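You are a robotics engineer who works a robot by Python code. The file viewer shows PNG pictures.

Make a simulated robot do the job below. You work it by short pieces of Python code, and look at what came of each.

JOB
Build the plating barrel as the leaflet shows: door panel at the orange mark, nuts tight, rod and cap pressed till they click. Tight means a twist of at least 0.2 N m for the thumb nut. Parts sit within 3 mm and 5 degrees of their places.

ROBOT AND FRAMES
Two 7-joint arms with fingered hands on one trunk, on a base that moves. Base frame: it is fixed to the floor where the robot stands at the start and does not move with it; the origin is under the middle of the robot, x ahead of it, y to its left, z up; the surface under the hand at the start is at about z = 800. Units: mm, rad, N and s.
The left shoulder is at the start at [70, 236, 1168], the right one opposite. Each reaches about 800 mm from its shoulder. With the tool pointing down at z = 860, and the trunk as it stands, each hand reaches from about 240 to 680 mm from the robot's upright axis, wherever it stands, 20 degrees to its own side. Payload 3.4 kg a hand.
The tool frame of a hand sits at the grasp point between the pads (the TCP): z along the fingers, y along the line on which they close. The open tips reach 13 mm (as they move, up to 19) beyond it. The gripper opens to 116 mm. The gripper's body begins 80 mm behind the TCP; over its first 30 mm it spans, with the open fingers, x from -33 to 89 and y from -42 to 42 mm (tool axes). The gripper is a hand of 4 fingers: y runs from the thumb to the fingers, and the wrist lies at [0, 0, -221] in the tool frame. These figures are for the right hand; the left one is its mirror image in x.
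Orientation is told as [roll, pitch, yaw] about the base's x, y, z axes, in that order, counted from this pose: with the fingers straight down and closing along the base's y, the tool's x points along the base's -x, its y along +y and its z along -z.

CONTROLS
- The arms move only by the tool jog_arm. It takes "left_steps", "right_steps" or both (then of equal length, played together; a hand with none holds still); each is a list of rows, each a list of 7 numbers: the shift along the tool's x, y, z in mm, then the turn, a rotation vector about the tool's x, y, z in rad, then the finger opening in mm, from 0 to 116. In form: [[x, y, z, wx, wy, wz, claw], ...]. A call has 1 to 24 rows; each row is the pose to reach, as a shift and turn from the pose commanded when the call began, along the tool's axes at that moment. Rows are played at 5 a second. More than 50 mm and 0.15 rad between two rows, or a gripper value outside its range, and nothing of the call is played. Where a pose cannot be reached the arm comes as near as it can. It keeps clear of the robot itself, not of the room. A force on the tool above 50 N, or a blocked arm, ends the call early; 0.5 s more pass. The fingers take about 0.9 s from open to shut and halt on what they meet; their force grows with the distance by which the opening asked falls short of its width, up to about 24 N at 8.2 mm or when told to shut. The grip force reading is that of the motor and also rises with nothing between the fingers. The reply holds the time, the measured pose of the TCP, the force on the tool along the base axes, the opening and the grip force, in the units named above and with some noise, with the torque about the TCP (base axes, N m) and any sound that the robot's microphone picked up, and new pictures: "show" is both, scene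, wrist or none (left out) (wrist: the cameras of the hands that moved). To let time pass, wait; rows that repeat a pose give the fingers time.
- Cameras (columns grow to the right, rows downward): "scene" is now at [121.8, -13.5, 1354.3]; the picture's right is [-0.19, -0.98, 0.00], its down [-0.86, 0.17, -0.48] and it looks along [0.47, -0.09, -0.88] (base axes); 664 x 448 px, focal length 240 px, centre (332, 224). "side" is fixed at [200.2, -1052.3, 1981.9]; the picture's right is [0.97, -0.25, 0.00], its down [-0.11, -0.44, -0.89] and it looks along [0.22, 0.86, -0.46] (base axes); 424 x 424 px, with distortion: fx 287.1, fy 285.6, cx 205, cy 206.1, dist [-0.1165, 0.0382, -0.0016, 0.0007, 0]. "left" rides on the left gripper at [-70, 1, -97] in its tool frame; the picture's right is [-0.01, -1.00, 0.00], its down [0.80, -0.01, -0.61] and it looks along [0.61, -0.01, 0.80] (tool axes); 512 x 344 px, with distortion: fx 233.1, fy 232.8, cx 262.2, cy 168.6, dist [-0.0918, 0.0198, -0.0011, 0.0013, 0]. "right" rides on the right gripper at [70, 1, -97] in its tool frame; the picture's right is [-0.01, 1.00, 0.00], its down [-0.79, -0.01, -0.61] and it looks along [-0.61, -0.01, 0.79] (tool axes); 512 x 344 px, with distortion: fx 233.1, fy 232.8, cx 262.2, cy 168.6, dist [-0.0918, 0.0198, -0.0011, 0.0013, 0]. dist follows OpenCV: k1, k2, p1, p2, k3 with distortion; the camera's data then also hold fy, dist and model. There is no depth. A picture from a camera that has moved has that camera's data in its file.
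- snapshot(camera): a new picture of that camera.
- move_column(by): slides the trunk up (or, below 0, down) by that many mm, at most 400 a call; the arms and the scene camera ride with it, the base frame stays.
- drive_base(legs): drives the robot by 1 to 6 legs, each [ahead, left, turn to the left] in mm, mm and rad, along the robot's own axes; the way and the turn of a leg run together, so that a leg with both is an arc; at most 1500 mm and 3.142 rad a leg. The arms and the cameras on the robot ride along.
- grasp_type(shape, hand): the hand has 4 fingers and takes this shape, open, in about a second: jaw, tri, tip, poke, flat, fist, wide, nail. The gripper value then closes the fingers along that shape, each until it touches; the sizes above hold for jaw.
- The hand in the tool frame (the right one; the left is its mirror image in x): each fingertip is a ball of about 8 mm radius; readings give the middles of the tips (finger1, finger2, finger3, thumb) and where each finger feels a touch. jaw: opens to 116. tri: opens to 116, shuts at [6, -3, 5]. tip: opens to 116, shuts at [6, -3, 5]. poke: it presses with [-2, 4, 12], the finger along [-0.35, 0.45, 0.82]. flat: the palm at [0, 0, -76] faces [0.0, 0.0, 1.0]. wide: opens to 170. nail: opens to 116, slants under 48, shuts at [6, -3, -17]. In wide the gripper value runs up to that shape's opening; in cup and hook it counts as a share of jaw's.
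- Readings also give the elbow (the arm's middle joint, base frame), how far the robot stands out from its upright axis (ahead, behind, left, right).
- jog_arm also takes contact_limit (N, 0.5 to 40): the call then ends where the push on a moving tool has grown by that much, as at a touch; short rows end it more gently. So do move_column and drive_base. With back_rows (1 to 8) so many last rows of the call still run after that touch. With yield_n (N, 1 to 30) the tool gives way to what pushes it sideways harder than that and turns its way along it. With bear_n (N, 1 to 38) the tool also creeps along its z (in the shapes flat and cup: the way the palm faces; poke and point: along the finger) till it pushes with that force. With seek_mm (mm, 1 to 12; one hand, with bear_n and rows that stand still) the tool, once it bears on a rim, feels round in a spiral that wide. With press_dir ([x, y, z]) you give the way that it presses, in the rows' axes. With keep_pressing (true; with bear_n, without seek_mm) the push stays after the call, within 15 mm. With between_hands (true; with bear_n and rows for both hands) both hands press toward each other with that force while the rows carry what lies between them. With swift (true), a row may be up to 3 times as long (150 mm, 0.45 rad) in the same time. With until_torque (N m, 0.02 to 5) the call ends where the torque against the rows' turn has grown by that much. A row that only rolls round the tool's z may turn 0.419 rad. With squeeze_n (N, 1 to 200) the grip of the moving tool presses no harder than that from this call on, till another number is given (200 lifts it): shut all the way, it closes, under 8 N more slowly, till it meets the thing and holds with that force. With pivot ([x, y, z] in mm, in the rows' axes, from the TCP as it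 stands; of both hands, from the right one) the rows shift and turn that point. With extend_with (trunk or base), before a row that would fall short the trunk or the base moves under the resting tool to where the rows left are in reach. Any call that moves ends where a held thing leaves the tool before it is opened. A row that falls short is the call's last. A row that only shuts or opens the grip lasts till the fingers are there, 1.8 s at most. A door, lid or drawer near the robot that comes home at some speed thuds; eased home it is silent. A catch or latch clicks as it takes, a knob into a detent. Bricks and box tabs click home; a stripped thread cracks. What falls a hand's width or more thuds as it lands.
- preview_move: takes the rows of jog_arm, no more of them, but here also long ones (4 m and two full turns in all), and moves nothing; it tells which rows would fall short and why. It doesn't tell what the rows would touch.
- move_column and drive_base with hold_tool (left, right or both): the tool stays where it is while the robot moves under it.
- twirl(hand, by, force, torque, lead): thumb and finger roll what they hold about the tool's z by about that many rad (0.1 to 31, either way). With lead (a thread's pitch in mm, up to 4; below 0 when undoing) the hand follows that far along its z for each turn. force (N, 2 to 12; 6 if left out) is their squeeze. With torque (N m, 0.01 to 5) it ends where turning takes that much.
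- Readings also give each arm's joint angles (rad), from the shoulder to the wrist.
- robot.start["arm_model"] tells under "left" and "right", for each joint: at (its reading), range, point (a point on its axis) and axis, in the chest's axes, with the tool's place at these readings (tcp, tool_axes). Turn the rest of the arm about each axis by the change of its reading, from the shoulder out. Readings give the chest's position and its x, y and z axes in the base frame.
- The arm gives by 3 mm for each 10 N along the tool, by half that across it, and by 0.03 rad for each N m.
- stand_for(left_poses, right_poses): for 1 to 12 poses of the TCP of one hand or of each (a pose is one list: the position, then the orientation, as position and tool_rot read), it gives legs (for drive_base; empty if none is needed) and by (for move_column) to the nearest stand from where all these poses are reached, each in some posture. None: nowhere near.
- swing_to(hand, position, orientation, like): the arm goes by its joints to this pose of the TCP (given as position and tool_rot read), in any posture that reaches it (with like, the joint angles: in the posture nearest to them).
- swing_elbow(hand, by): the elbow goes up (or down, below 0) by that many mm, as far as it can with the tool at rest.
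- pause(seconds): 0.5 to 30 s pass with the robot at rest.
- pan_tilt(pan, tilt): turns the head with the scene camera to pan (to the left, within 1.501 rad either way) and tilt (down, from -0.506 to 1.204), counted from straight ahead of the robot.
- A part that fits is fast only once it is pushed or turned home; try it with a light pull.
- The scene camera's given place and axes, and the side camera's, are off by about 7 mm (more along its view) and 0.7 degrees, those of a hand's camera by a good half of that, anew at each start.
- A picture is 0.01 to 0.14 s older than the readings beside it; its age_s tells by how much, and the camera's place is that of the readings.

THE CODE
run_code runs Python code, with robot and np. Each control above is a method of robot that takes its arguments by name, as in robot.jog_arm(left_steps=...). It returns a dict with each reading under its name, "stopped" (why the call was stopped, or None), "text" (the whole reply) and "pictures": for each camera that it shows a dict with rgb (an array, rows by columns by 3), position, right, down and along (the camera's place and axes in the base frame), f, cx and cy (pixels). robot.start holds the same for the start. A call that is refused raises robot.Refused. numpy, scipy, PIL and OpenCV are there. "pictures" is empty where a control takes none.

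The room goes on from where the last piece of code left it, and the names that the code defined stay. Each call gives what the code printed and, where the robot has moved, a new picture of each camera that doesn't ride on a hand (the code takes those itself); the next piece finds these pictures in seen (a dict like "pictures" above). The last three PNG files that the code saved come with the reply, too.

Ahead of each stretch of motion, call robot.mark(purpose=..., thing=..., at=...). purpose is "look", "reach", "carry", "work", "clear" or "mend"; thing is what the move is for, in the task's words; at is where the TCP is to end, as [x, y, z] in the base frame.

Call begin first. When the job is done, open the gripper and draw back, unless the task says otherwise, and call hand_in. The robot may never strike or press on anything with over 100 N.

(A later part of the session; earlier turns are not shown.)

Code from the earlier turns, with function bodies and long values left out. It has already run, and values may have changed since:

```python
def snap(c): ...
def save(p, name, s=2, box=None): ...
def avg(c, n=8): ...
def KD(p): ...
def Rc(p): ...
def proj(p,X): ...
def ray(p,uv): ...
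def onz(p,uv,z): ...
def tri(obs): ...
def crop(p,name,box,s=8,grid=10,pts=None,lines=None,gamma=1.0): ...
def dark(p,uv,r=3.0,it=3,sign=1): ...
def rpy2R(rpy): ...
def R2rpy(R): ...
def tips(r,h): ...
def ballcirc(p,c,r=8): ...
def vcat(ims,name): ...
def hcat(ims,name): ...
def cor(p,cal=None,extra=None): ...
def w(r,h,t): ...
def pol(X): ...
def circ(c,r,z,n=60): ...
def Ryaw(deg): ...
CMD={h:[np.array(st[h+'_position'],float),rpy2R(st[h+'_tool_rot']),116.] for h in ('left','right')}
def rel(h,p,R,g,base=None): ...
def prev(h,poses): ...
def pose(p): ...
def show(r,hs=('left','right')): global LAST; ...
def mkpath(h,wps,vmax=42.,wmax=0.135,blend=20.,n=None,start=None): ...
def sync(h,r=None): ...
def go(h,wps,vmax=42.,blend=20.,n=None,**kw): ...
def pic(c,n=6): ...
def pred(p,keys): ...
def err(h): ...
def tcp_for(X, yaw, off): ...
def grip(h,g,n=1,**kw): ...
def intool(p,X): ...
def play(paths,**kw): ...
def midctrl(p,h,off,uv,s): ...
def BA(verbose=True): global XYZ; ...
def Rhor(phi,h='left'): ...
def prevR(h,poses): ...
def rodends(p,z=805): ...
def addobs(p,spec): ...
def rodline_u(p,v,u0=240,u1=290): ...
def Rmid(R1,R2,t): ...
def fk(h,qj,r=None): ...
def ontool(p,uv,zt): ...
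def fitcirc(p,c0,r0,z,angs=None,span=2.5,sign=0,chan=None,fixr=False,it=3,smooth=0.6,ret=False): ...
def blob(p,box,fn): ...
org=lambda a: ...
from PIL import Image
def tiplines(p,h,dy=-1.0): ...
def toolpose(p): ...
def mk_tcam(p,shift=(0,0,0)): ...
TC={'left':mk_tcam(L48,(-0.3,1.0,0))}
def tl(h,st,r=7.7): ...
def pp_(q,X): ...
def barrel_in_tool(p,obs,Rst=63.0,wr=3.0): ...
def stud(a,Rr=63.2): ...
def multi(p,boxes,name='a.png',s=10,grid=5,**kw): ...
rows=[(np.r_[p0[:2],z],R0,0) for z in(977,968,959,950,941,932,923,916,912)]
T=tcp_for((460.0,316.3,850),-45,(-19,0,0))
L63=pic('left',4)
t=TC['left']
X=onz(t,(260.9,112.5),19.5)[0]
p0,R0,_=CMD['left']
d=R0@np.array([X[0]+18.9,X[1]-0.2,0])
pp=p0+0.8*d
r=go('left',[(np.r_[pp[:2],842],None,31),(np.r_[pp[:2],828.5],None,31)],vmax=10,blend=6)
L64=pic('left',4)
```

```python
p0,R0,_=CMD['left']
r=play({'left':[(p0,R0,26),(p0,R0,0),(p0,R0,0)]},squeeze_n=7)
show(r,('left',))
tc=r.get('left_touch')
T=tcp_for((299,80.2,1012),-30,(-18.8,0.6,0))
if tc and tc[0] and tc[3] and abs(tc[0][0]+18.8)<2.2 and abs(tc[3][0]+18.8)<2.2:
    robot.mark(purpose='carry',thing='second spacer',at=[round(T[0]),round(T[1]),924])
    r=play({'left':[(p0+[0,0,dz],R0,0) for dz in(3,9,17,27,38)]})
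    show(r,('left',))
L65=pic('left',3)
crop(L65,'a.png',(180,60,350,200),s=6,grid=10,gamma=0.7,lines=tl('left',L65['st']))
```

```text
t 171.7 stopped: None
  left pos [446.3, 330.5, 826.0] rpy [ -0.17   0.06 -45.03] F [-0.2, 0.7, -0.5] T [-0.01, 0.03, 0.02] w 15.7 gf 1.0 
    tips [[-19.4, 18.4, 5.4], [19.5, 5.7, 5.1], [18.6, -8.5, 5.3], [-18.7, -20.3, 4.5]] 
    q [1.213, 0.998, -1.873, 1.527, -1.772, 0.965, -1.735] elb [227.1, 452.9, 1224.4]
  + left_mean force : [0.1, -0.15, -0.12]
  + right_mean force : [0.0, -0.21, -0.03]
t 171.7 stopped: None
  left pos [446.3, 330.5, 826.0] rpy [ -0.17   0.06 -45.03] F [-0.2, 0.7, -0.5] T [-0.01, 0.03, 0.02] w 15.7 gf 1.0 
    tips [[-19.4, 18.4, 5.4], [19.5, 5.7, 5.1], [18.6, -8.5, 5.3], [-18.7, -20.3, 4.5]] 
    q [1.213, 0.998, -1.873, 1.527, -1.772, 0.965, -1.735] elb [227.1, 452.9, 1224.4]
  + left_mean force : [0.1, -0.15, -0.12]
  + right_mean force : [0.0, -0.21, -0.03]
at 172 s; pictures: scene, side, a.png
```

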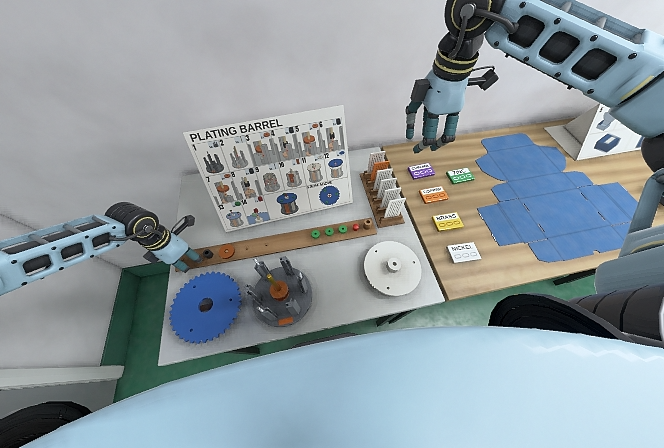

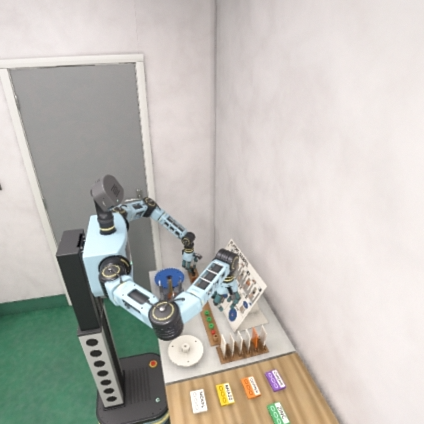

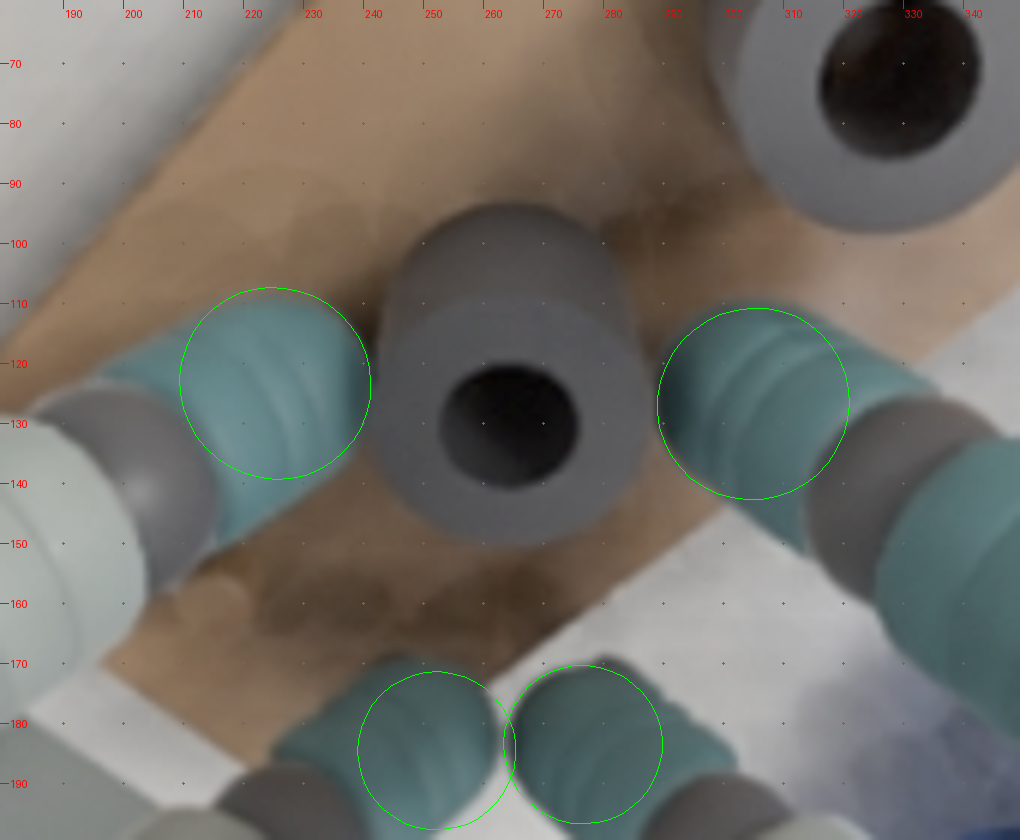

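```python
p0,R0,_=CMD['left']
r=play({'left':[(p0,R0,0),(p0,R0,0)]},squeeze_n=7)
show(r,('left',))
tc=r.get('left_touch')
if tc and tc[0] and tc[3] and abs(tc[0][0]+18.8)<2.2 and abs(tc[3][0]+18.8)<2.2 and r['left_grasp_force']>5:
    robot.mark(purpose='carry',thing='second spacer',at=[round(T[0]),round(T[1]),924])
    r=play({'left':[(p0+[0,0,dz],R0,0) for dz in(3,9,17,27,38)]})
    show(r,('left',))
L65=pic('left',3)
crop(L65,'a.png',(180,60,350,200),s=6,grid=10,gamma=0.7,lines=tl('left',L65['st']))
```

```text
t 172.8 stopped: None
  left pos [446.3, 330.5, 826.0] rpy [ -0.17   0.06 -45.03] F [0.6, 0.0, -0.6] T [-0.02, -0.01, -0.03] w 13.5 gf 6.9 
    tips [[-18.8, 14.5, 3.4], [19.7, 4.9, 5.5], [18.8, -6.2, 4.0], [-19.9, -18.3, 4.3]] 
    q [1.213, 0.998, -1.873, 1.527, -1.772, 0.965, -1.735] elb [227.1, 452.9, 1224.4]
  + left_mean force : [0.04, 0.09, -0.01]
  + left_touch : [[-19.3, 10.7, 3.8], None, None, [-19.5, -11.6, 4.2]]
  + right_mean force : [-0.03, -0.08, -0.03]
t 172.8 stopped: None
  left pos [446.3, 330.5, 826.0] rpy [ -0.17   0.06 -45.03] F [0.6, 0.0, -0.6] T [-0.02, -0.01, -0.03] w 13.5 gf 6.9 
    tips [[-18.8, 14.5, 3.4], [19.7, 4.9, 5.5], [18.8, -6.2, 4.0], [-19.9, -18.3, 4.3]] 
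    q [1.213, 0.998, -1.873, 1.527, -1.772, 0.965, -1.735] elb [227.1, 452.9, 1224.4]
  + left_mean force : [0.04, 0.09, -0.01]
  + left_touch : [[-19.3, 10.7, 3.8], None, None, [-19.5, -11.6, 4.2]]
  + right_mean force : [-0.03, -0.08, -0.03]
t 174.4 stopped: None
  left pos [448.2, 329.4, 862.5] rpy [ -0.17   0.06 -45.03] F [0.6, 0.2, -0.4] T [-0.01, -0.01, 0.0] w 11.7 gf 3.3 
    tips [[-18.9, 16.4, 5.1], [19.3, 6.0, 5.0], [18.9, -6.9, 5.2], [-19.5, -18.3, 5.0]] 
    q [1.302, 1.059, -1.881, 1.627, -1.756, 1.037, -1.717] elb [220.3, 462.3, 1246.7]
  + left_touch : [[-18.6, 9.7, 4.7], None, None, [-18.3, -11.9, 4.7]]
t 174.4 stopped: None
  left pos [448.2, 329.4, 862.5] rpy [ -0.17   0.06 -45.03] F [0.6, 0.2, -0.4] T [-0.01, -0.01, 0.0] w 11.7 gf 3.3 
    tips [[-18.9, 16.4, 5.1], [19.3, 6.0, 5.0], [18.9, -6.9, 5.2], [-19.5, -18.3, 5.0]] 
    q [1.302, 1.059, -1.881, 1.627, -1.756, 1.037, -1.717] elb [220.3, 462.3, 1246.7]
  + left_touch : [[-18.6, 9.7, 4.7], None, None, [-18.3, -11.9, 4.7]]
at 174 s; pictures: scene, side, a.png
```

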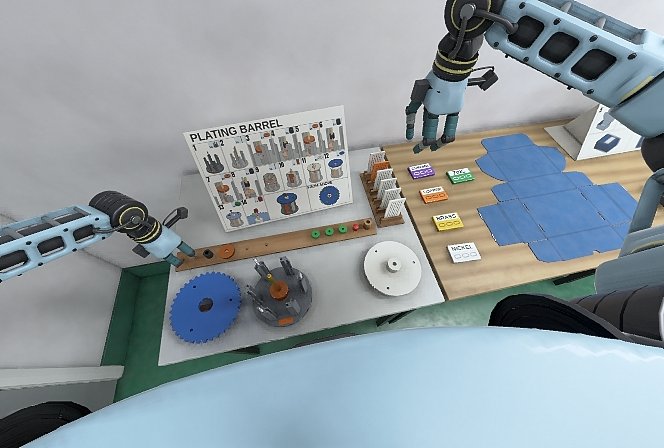

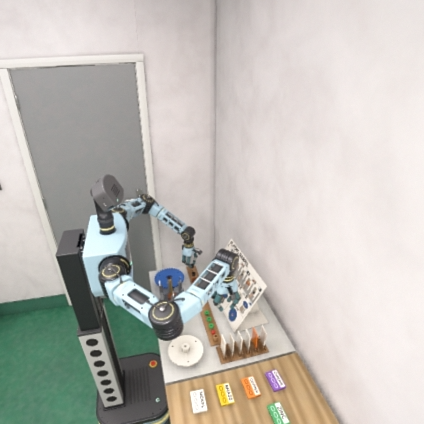

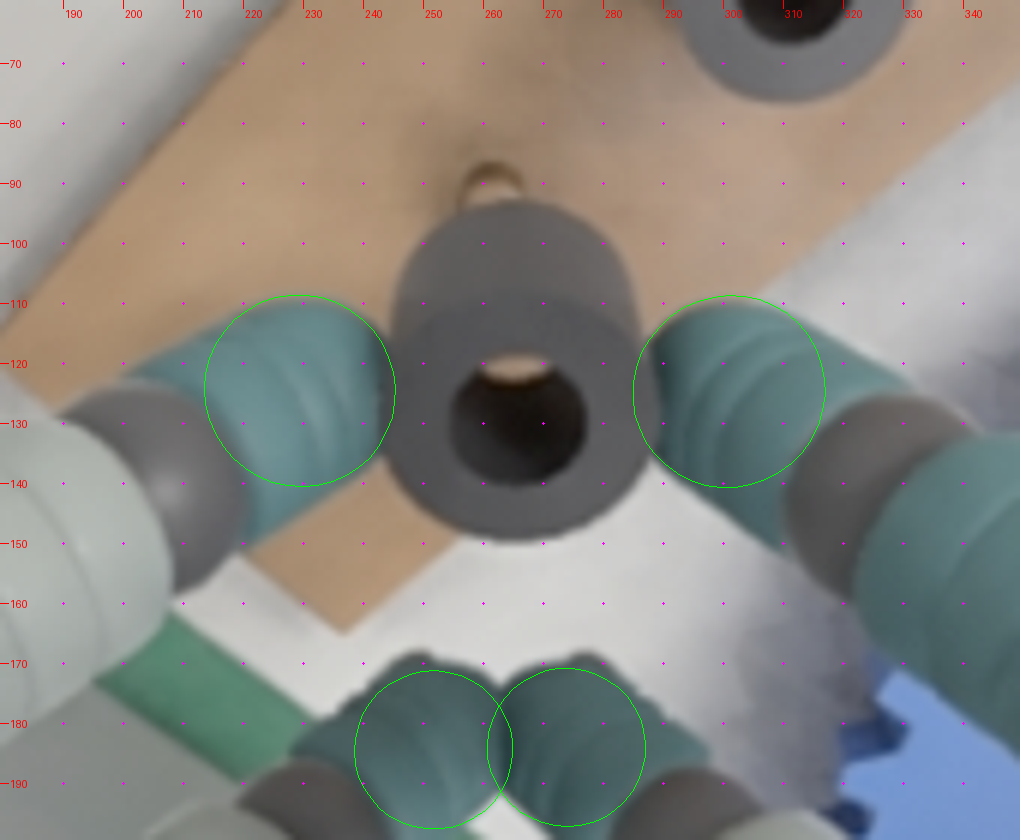

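```python
t=TC['left']
Xt=onz(t,(265.8,130.0),-2.0)[0]; e=onz(t,(264.8,92.7),17.5)[0]; print(Xt.round(2),(e+[10.6,0,0]).round(2))
T=tcp_for((299.2,79.5,1012),-30,(-19.7,-1.0,0))
r=go('left',[((445,322,890),-44,0),((372,205,1003),-36,0),(T,-30,0)],vmax=28,blend=40,squeeze_n=7)
show(r,('left',))
L66=pic('left',4)
crop(L66,'b.png',(180,30,350,170),s=6,grid=10,gamma=0.7)
multi(L66,[(150,20,190,60),(335,20,375,60),(243,140,283,180),(236,28,286,100)])
```

```text
[-20.06  -1.18  -2.  ] [-20.21  -0.55  17.5 ]
t 178.4 stopped: None
  left pos [283.2, 91.5, 1009.5] rpy [ -0.23   0.   -29.85] F [0.3, 0.5, -0.1] T [0.0, 0.02, 0.02] w 12.9 gf 2.4 
    tips [[-18.9, 16.4, 5.1], [18.2, 4.8, 5.3], [18.9, -6.9, 5.2], [-19.0, -17.0, 4.2]] 
    q [1.513, 0.719, -1.751, 2.419, -1.766, 1.457, -0.377] elb [292.8, 392.7, 1269.2]
  + left_touch : [[-21.5, 9.8, 3.8], None, None, [-19.1, -12.7, 4.3]]
  cmd [ 282.64   90.22 1012.  ] [  0.   0. -30.] err [ 0.56  1.28 -2.5 ] [-0.2   0.11  0.15]
t 178.4 stopped: None
  left pos [283.2, 91.5, 1009.5] rpy [ -0.23   0.   -29.85] F [0.3, 0.5, -0.1] T [0.0, 0.02, 0.02] w 12.9 gf 2.4 
    tips [[-18.9, 16.4, 5.1], [18.2, 4.8, 5.3], [18.9, -6.9, 5.2], [-19.0, -17.0, 4.2]] 
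    q [1.513, 0.719, -1.751, 2.419, -1.766, 1.457, -0.377] elb [292.8, 392.7, 1269.2]
  + left_touch : [[-21.5, 9.8, 3.8], None, None, [-19.1, -12.7, 4.3]]
at 178 s; pictures: scene, side, b.png, a.png
```

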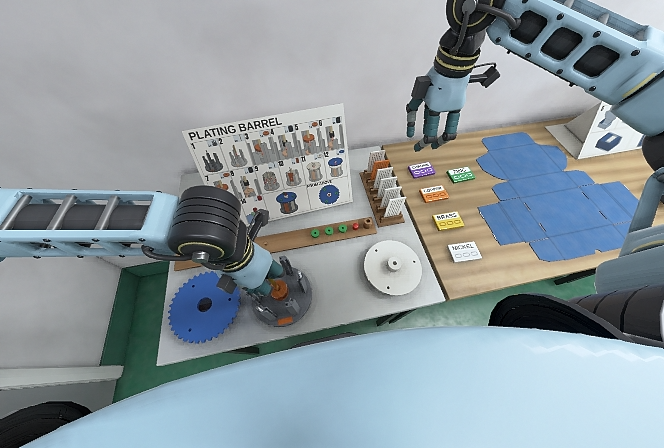

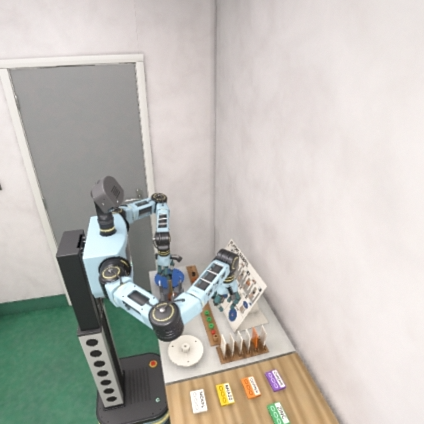

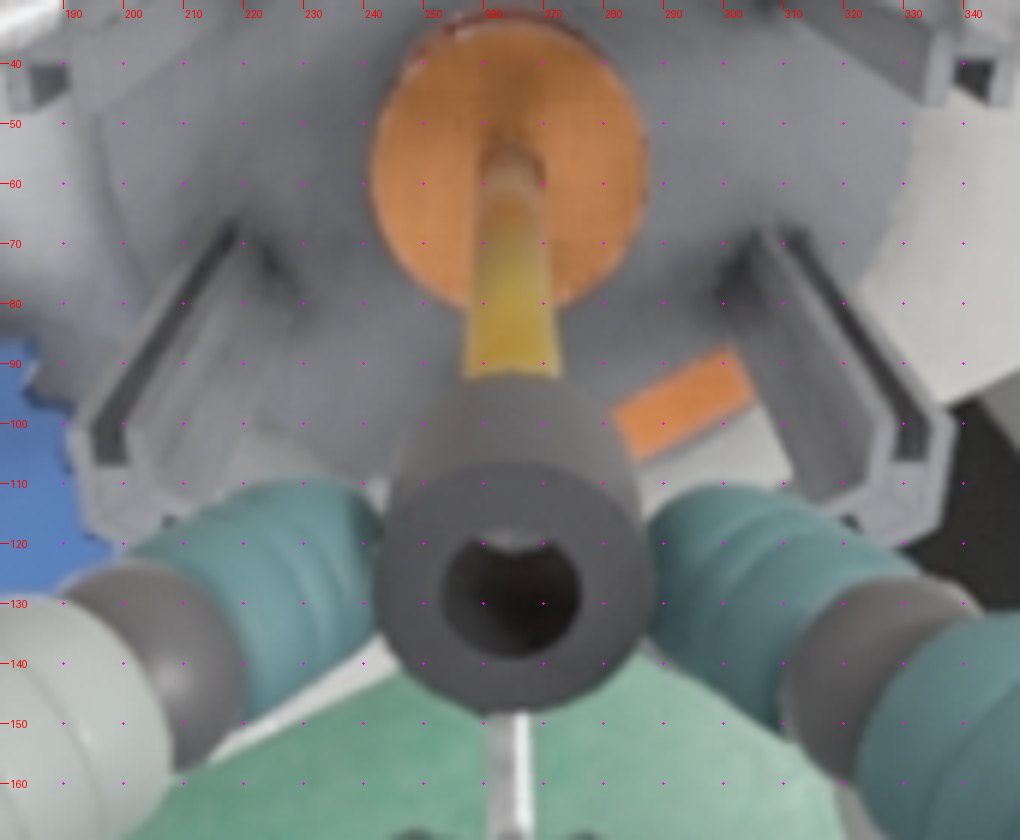

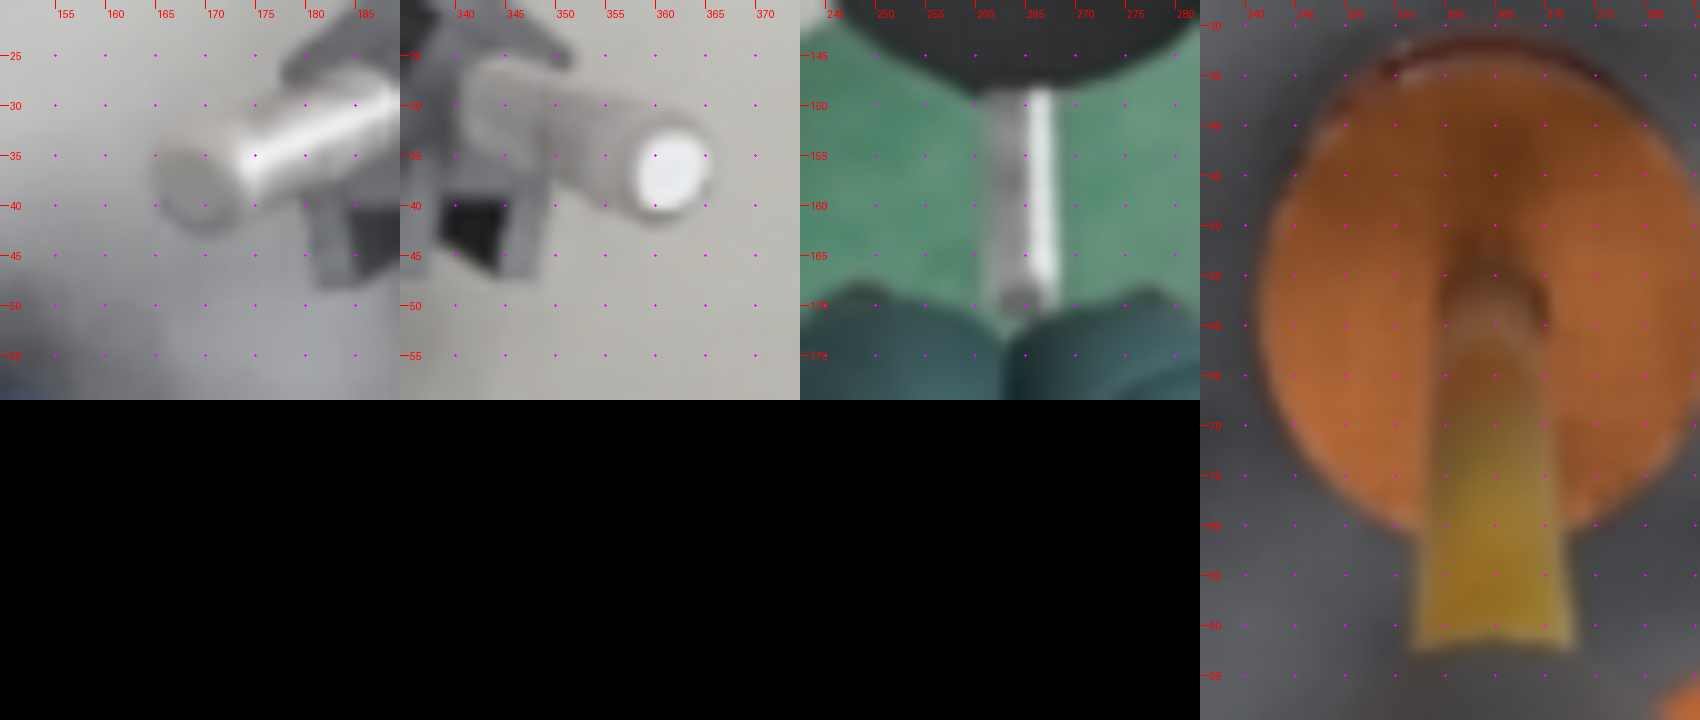

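```python
t=TC['left']
R,tt=barrel_in_tool(L66,[(stud(31,63.8),(168.8,38.2)),(stud(151,63.8),(264.6,169.3)),(stud(271,63.8),(361.6,36.5)),((0,0,872.3),(264.4,58.6))])
top=R@np.array([0,0,981.])+tt
Xt=onz(t,(264.8,128.7),-2.0)[0]; e=onz(t,(264.6,91.4),17.5)[0]+[10.6,0,0]; f=onz(t,(264.6,121.4),17.5)[0]-[5.4,0,0]
print(top.round(2),Xt.round(2),e.round(2),f.round(2))
d=top-(e+f)/2; d[2]=0; print(d)
if np.linalg.norm(d)<2.5:
    p0,R0,_=CMD['left']; pp=p0+R0@d
    r=play({'left':[(np.r_[pp[:2],z],R0,0) for z in(1008,1004,1001,998,995,992,989)]},contact_limit=2)
    show(r,('left',))
    L67=pic('left',3)
    crop(L67,'a.png',(180,30,350,170),s=6,grid=10,gamma=0.7)
```

```text
res [-0.3 -0.4  0.4 -0.5  0.1  0.  -0.2  1.3 -0.9 -1.2  0.1 -0.1] x [-2.05  0.6  -0.08] [-0.43 -0.53  0.41]
[-20.98  -0.92  28.43] [-20.72  -0.7   -2.  ] [-20.87  -0.43  17.5 ] [-20.41  -0.79  17.5 ]
[-0.34 -0.31  0.  ]
t 180.2 stopped: None
  left pos [281.2, 90.4, 987.1] rpy [ -0.23   0.   -29.85] F [0.3, 0.1, -0.3] T [-0.03, 0.02, 0.01] w 13.0 gf 3.1 
    tips [[-18.9, 16.4, 5.1], [18.2, 4.8, 5.3], [18.9, -6.9, 5.2], [-19.0, -17.0, 4.2]] 
    q [1.468, 0.705, -1.799, 2.391, -1.847, 1.426, -0.375] elb [291.8, 390.6, 1261.6]
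  + left_touch : [[-20.6, 9.7, 3.7], None, None, [-19.4, -12.9, 3.9]]
t 180.2 stopped: None
  left pos [281.2, 90.4, 987.1] rpy [ -0.23   0.   -29.85] F [0.3, 0.1, -0.3] T [-0.03, 0.02, 0.01] w 13.0 gf 3.1 
    tips [[-18.9, 16.4, 5.1], [18.2, 4.8, 5.3], [18.9, -6.9, 5.2], [-19.0, -17.0, 4.2]] 
    q [1.468, 0.705, -1.799, 2.391, -1.847, 1.426, -0.375] elb [291.8, 390.6, 1261.6]
  + left_touch : [[-20.6, 9.7, 3.7], None, None, [-19.4, -12.9, 3.9]]
at 180 s; pictures: scene, side, a.png
```

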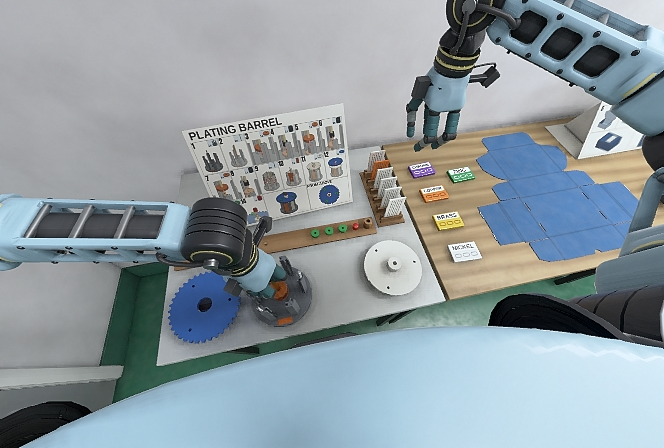

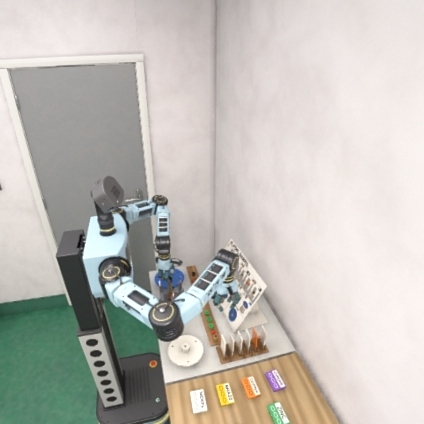

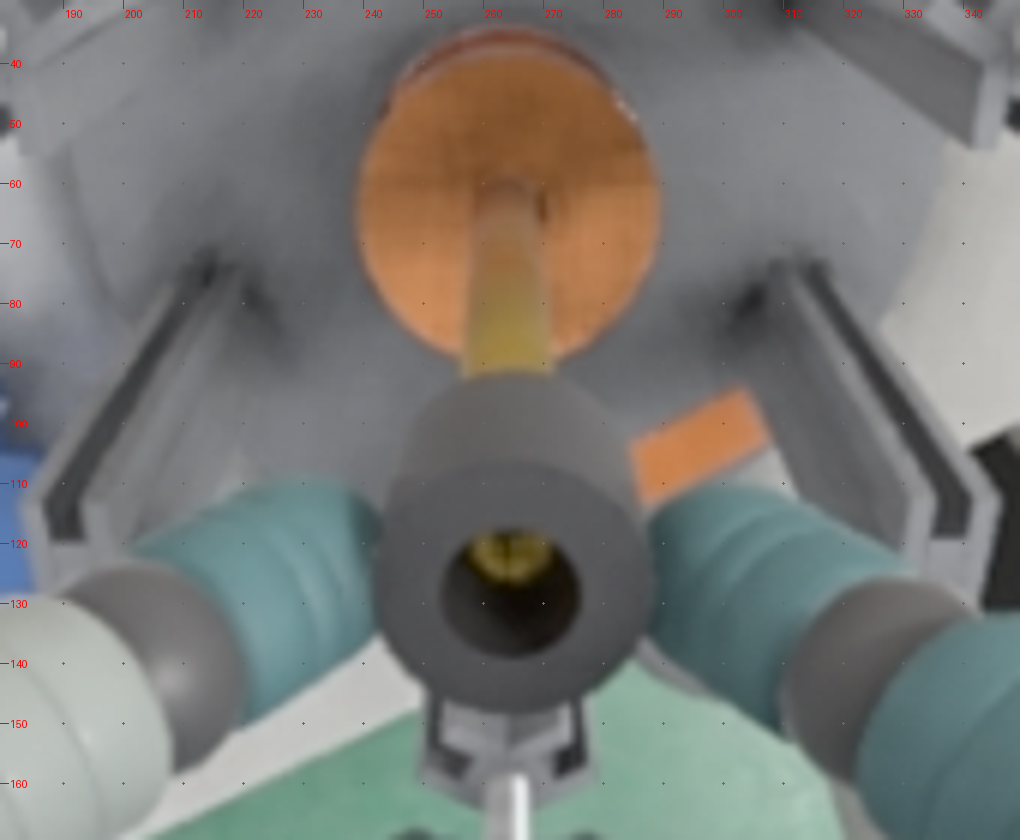

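```python
p0,R0,_=CMD['left']
rows=[(np.r_[p0[:2],z],R0,0) for z in(982,973,964,955,946,937,930,925)]
r=play({'left':rows},contact_limit=4)
show(r,('left',))
if r['stopped'] is None:
    p0,R0,_=CMD['left']
    robot.mark(purpose='clear',thing='second spacer',at=[283,89,1004])
    r=play({'left':[(p0,R0,25),(p0,R0,25),(p0+[0,0,8],R0,25),(p0+[0,0,35],R0,25),(p0+[0,0,62],R0,25)]})
    L68=pic('left',3)
    Image.fromarray(np.clip(L68['rgb'],0,255).astype('uint8')).resize((1024,688),Image.LANCZOS).save('b.png')
    robot.mark(purpose='reach',thing='third disc',at=[460,228,822])
    r=go('left',[((284,90,1005),-30,26),((400,180,998),-10,34),((460,228,905),0,39),((460,228.3,846),0,39)],vmax=42,blend=22)
    L69=pic('left',4)
    crop(L69,'a.png',(180,70,350,210),s=6,grid=10,gamma=0.8,lines=tl('left',L69['st']))
```

```text
t 183.2 stopped: None
  left pos [282.5, 90.7, 922.5] rpy [ -0.23   0.   -29.85] F [0.1, -0.1, 0.0] T [-0.02, -0.01, 0.0] w 13.0 gf 2.9 
    tips [[-18.9, 16.4, 5.1], [18.2, 4.8, 5.3], [18.9, -6.9, 5.2], [-19.0, -17.0, 4.2]] 
    q [1.344, 0.67, -1.915, 2.29, -2.037, 1.335, -0.386] elb [293.1, 387.5, 1228.5]
  + left_touch : [[-20.7, 10.1, 3.8], None, None, [-18.5, -11.8, 3.5]]
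t 183.2 stopped: None
  left pos [282.5, 90.7, 922.5] rpy [ -0.23   0.   -29.85] F [0.1, -0.1, 0.0] T [-0.02, -0.01, 0.0] w 13.0 gf 2.9 
    tips [[-18.9, 16.4, 5.1], [18.2, 4.8, 5.3], [18.9, -6.9, 5.2], [-19.0, -17.0, 4.2]] 
    q [1.344, 0.67, -1.915, 2.29, -2.037, 1.335, -0.386] elb [293.1, 387.5, 1228.5]
  + left_touch : [[-20.7, 10.1, 3.8], None, None, [-18.5, -11.8, 3.5]]
t 185.4 stopped: None
  left pos [281.7, 91.0, 984.9] rpy [ -0.23  -0.11 -29.85] F [0.5, 0.3, -0.4] T [-0.03, -0.01, 0.01] w 25.6 gf 0.1 
    tips [[-18.9, 20.9, 5.2], [18.6, 20.9, 4.2], [18.5, -19.9, 4.6], [-19.1, -20.9, 3.3]] 
    q [1.466, 0.703, -1.812, 2.386, -1.857, 1.415, -0.377] elb [297.7, 390.5, 1259.0]
t 187.9 stopped: None
  left pos [459.3, 229.2, 841.5] rpy [-0.34 -0.17  0.06] F [-0.9, 0.4, 0.6] T [-0.01, 0.0, -0.01] w 39.0 gf 0.0 
    tips [[-18.9, 27.4, 4.6], [18.8, 26.7, 5.1], [19.5, -26.7, 5.0], [-18.1, -27.8, 3.8]] 
    q [1.222, 0.801, -1.822, 1.567, -1.84, 1.072, -0.703] elb [261.2, 410.9, 1214.6]
  cmd [460.  228.3 846. ] [0. 0. 0.] err [-0.7  0.9 -4.5] [-0.34 -0.17  0.06]
at 188 s; pictures: scene, side, b.png, a.png
```

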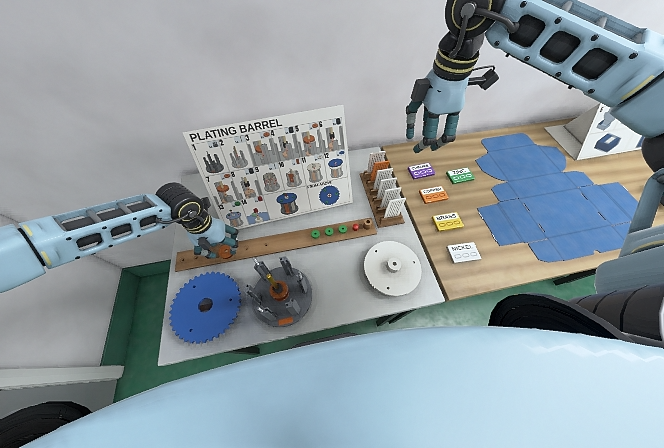

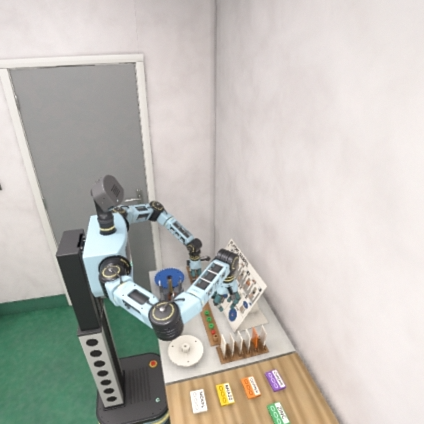

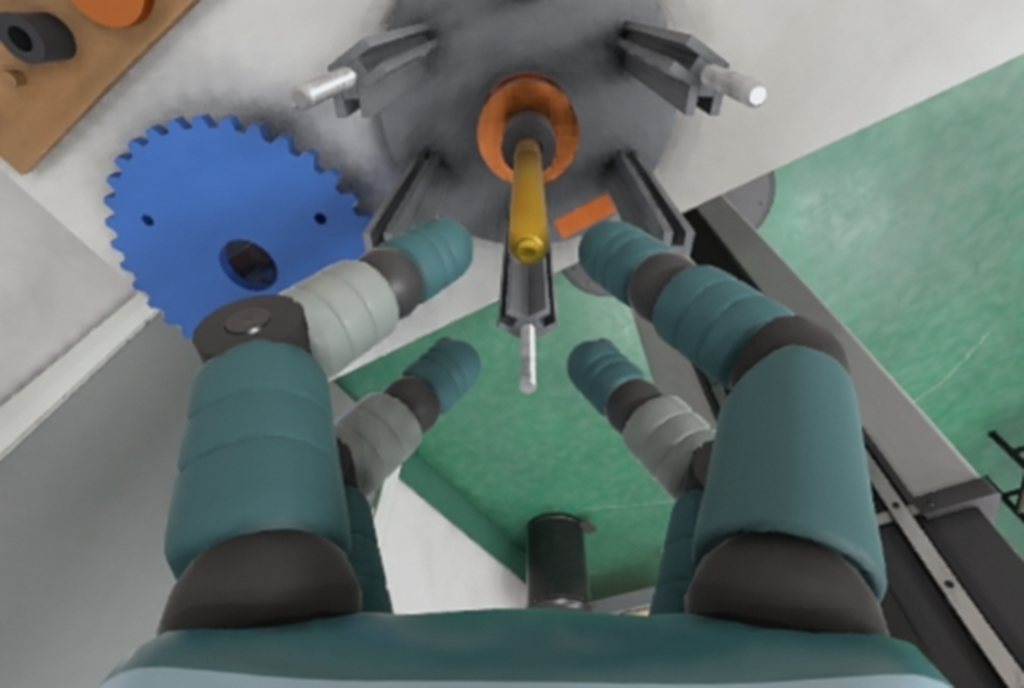

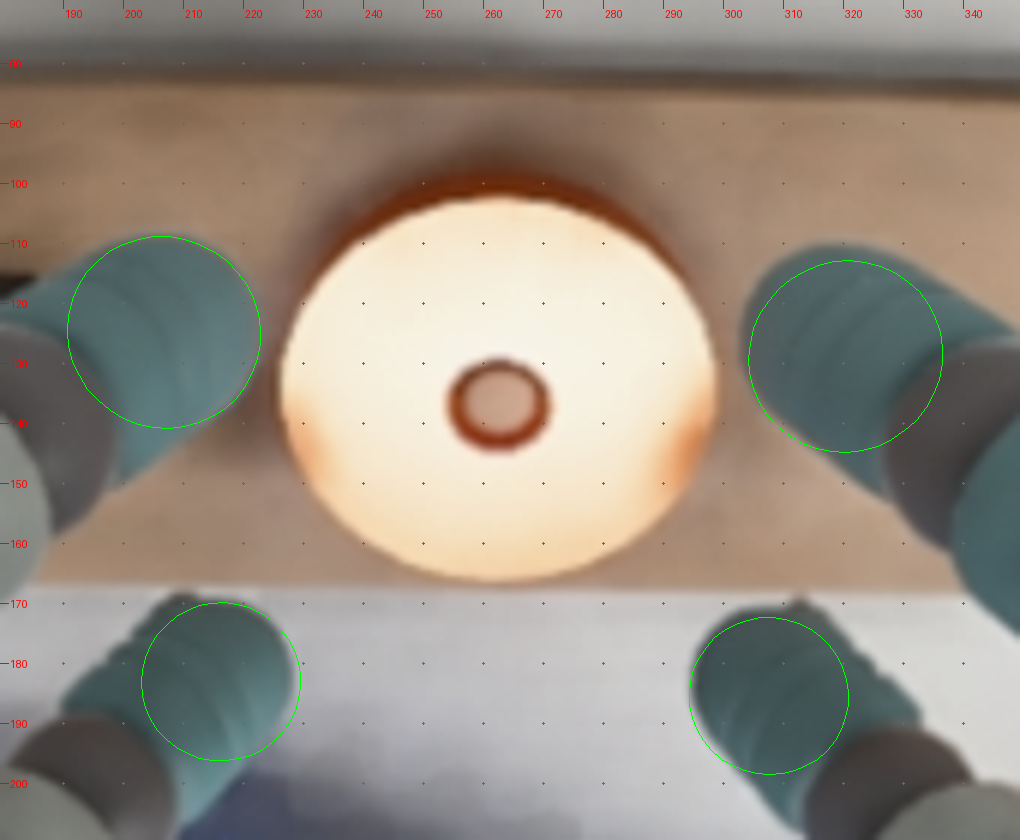

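```python
t=TC['left']
for z in(25.5,26.5,27.5,28.5):
    X=onz(t,(262.7,137.0),z)[0]; print(z,X.round(2),np.linalg.norm(onz(t,(226.2,134),z)[0]-onz(t,(299.0,134),z)[0]).round(2),(onz(t,(262.7,102.3),z)[0]-onz(t,(262.7,166.4),z)[0]).round(2))
print(toolpose(L69)[0])
# take the standing height error out of my own book-keeping
CMD['left'][0]=CMD['left'][0]+np.array([0,0,-2.5])
p0,R0,_=CMD['left']
r=go('left',[((p0[0]-0.3,p0[1],834),0,38.5),((p0[0]-0.3,p0[1],824.6),0,38.5)],vmax=10,blend=5)
p0,R0,_=CMD['left']
r=play({'left':[(p0,R0,38.5)]*4},bear_n=2)
sync('left')
L70=pic('left',3)
crop(L70,'a.png',(180,70,350,210),s=6,grid=10,gamma=0.8,lines=tl('left',L70['st']))
```

```text
25.5 [-0.86  0.03 25.5 ] 43.59 [-43.9    0.73  -0.  ]
26.5 [-0.29  0.03 26.5 ] 43.95 [-44.26   0.74   0.  ]
27.5 [ 0.27  0.02 27.5 ] 44.3 [-44.61   0.74   0.  ]
28.5 [ 0.84  0.02 28.5 ] 44.65 [-44.97   0.75   0.  ]
[458.73 228.02 842.61]
t 189.1 stopped: None
  left pos [457.8, 230.9, 823.4] rpy [-0.34 -0.17  0.06] F [0.1, -0.2, -0.3] T [0.0, 0.02, 0.03] w 39.0 gf 0.1 
    tips [[-18.9, 27.4, 4.6], [18.8, 26.7, 5.1], [19.5, -26.7, 5.0], [-18.1, -27.8, 3.8]] 
    q [1.187, 0.778, -1.831, 1.52, -1.854, 1.033, -0.716] elb [266.9, 407.2, 1208.8]
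  cmd [459.7 228.3 824.6] [0. 0. 0.] err [-1.9  2.6 -1.2] [-0.34 -0.17  0.06]
t 190.1 stopped: None
  left pos [458.9, 229.0, 823.1] rpy [-0.29 -0.23  0.17] F [0.1, 0.2, 1.2] T [0.04, -0.03, 0.0] w 39.1 gf 0.0 
    tips [[-18.9, 27.4, 4.6], [18.8, 26.7, 5.1], [19.5, -26.7, 5.0], [-18.1, -27.8, 3.8]] 
    q [1.183, 0.775, -1.831, 1.515, -1.855, 1.03, -0.716] elb [266.9, 407.2, 1208.8]
  + left_mean force : [0.13, 0.03, 0.11]
  + left_touch : [[-15.9, 29.4, 15.0], [21.0, 29.9, 14.6], None, None]
  + right_mean force : [-0.24, -0.18, 0.36]
at 190 s; pictures: scene, side, a.png
```

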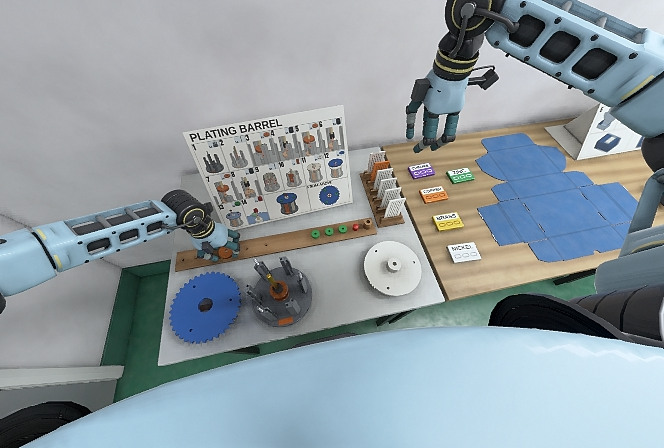

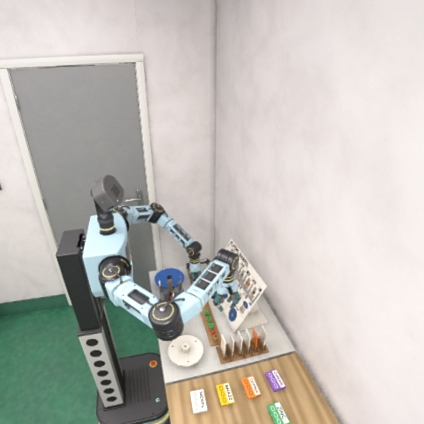

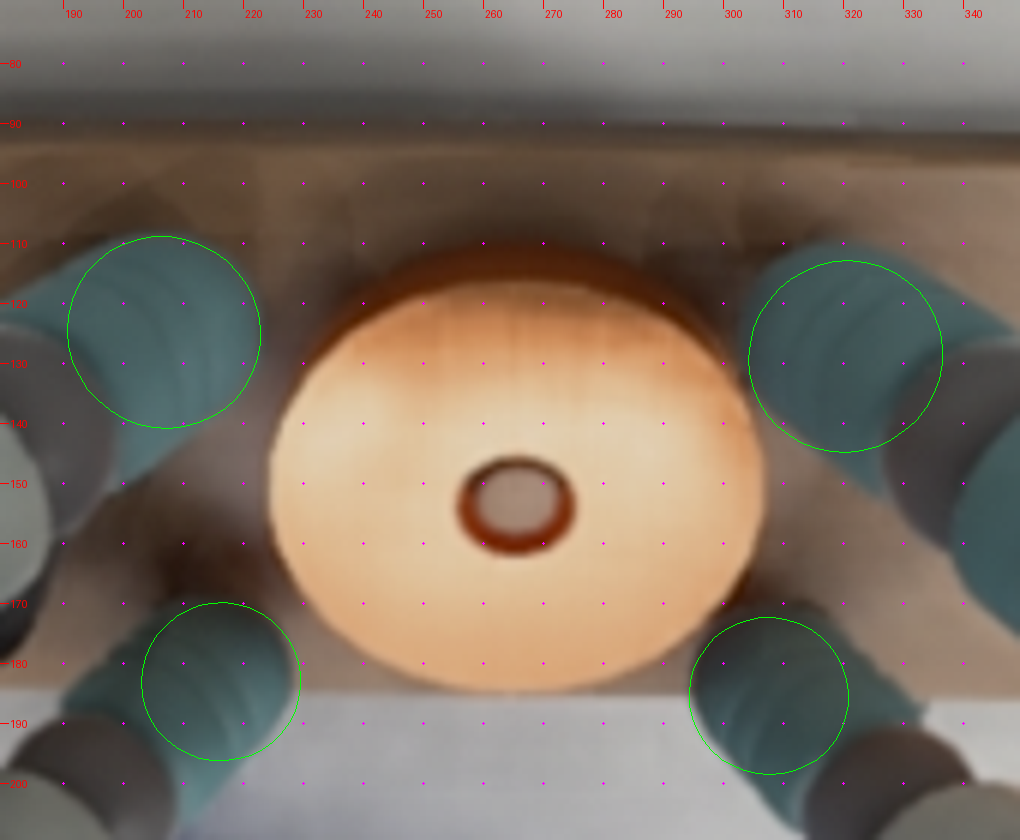

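```python
X=onz(TC['left'],(265.5,153.8),6.0)[0]; print(X.round(2))
p0,R0,_=CMD['left']
pp=p0+R0@np.array([X[0]-0.3,X[1]-0.2,0])
r=play({'left':[(pp,R0,38.5),(pp,R0,38.5),(pp,R0,0),(pp,R0,0)]},bear_n=2,squeeze_n=10)
sync('left')
p0,R0,_=CMD['left']; print(p0)
robot.mark(purpose='carry',thing='third disc',at=[298,80,920])
r=play({'left':[(p0+[0,0,dz],R0,0) for dz in(2,5,9,14,19)]})
L71=pic('left',3)
crop(L71,'a.png',(180,70,350,210),s=6,grid=10,gamma=0.8,lines=tl('left',L71['st']))
```

```text
[-1.66 -1.52  6.  ]
t 192.3 stopped: None
  left pos [460.3, 228.7, 825.4] rpy [-0.29 -0.23  0.17] F [-0.3, 2.1, 9.0] T [-0.02, 0.04, 0.05] w 23.4 gf 6.4 
    tips [[-18.4, 15.1, 2.8], [19.9, 16.6, 3.4], [19.0, -16.2, 3.0], [-18.7, -14.5, 3.6]] 
    q [1.187, 0.768, -1.827, 1.508, -1.85, 1.037, -0.717] elb [268.7, 408.1, 1206.6]
  + left_mean force : [-0.24, 0.88, 3.19]
  + left_touch : [[-14.8, 14.0, 9.5], [15.9, 14.6, 9.9], [16.3, -15.5, 9.8], [-15.8, -13.8, 10.2]]
  + right_mean force : [0.01, -0.07, 0.0]
[460.3 228.7 825.4]
t 193.8 stopped: None
  left pos [460.2, 227.9, 839.9] rpy [-0.29 -0.11  0.06] F [-0.3, 0.3, -0.7] T [0.01, -0.01, -0.01] w 21.6 gf 9.9 
    tips [[-18.4, 15.1, 2.8], [19.6, 15.3, 2.9], [19.6, -15.7, 2.7], [-18.7, -14.5, 3.6]] 
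    q [1.215, 0.794, -1.819, 1.56, -1.847, 1.072, -0.703] elb [267.3, 411.2, 1214.3]
  + left_touch : [[-14.1, 15.8, 10.9], [14.1, 14.6, 11.5], [14.7, -16.4, 12.9], [-15.0, -15.1, 11.7]]
at 194 s; pictures: scene, side, a.png
```

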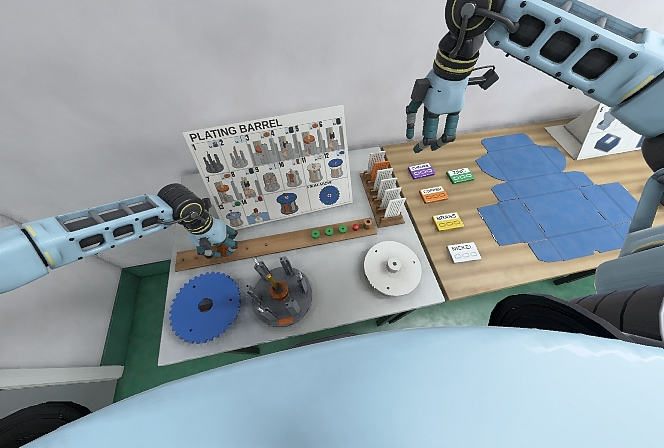

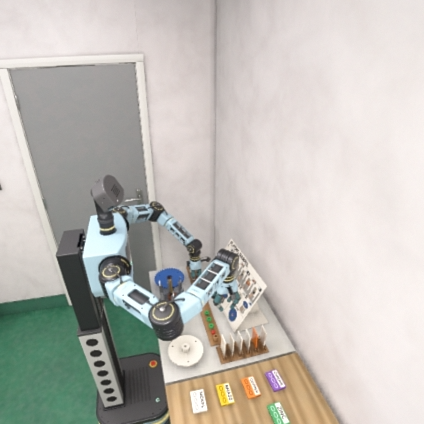

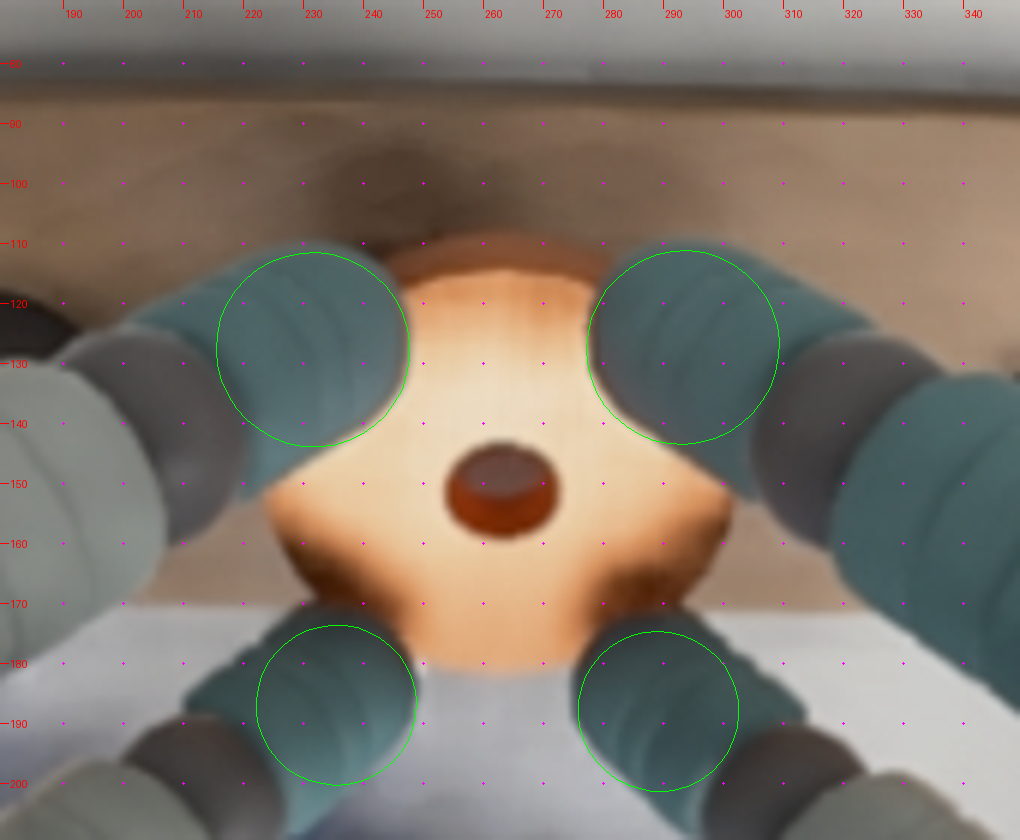

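```python
X=onz(TC['left'],(263.2,151.1),11.0)[0]; print('hole',X.round(2))
r=go('left',[((458,225,870),0,0),((405,178,1002),0,0),((322,100,1013),0,0),((299.3,79.6,1009),0,0)],vmax=28,blend=30)
L72=pic('left',4)
multi(L72,[(185,12,225,52),(335,100,375,140),(235,55,290,118),(245,135,280,170)])
```

```text
hole [-0.12 -0.31 11.  ]
t 196.8 stopped: None
  left pos [300.8, 79.2, 1006.6] rpy [0.34 0.29 0.11] F [-0.5, 0.5, -1.3] T [0.01, 0.0, 0.01] w 21.6 gf 10.0 
    tips [[-18.7, 14.6, 2.8], [19.6, 15.3, 2.9], [19.6, -15.7, 2.7], [-20.2, -15.0, 3.8]] 
    q [1.454, 0.658, -1.703, 2.32, -1.775, 1.491, 0.105] elb [302.5, 381.0, 1260.6]
  + left_touch : [[-14.2, 15.4, 12.3], [14.0, 14.8, 12.4], [15.3, -15.9, 12.3], [-15.7, -16.1, 11.8]]
  cmd [ 299.3   79.6 1009. ] [0. 0. 0.] err [ 1.5 -0.4 -2.4] [0.34 0.29 0.11]
at 197 s; pictures: scene, side, a.png
```

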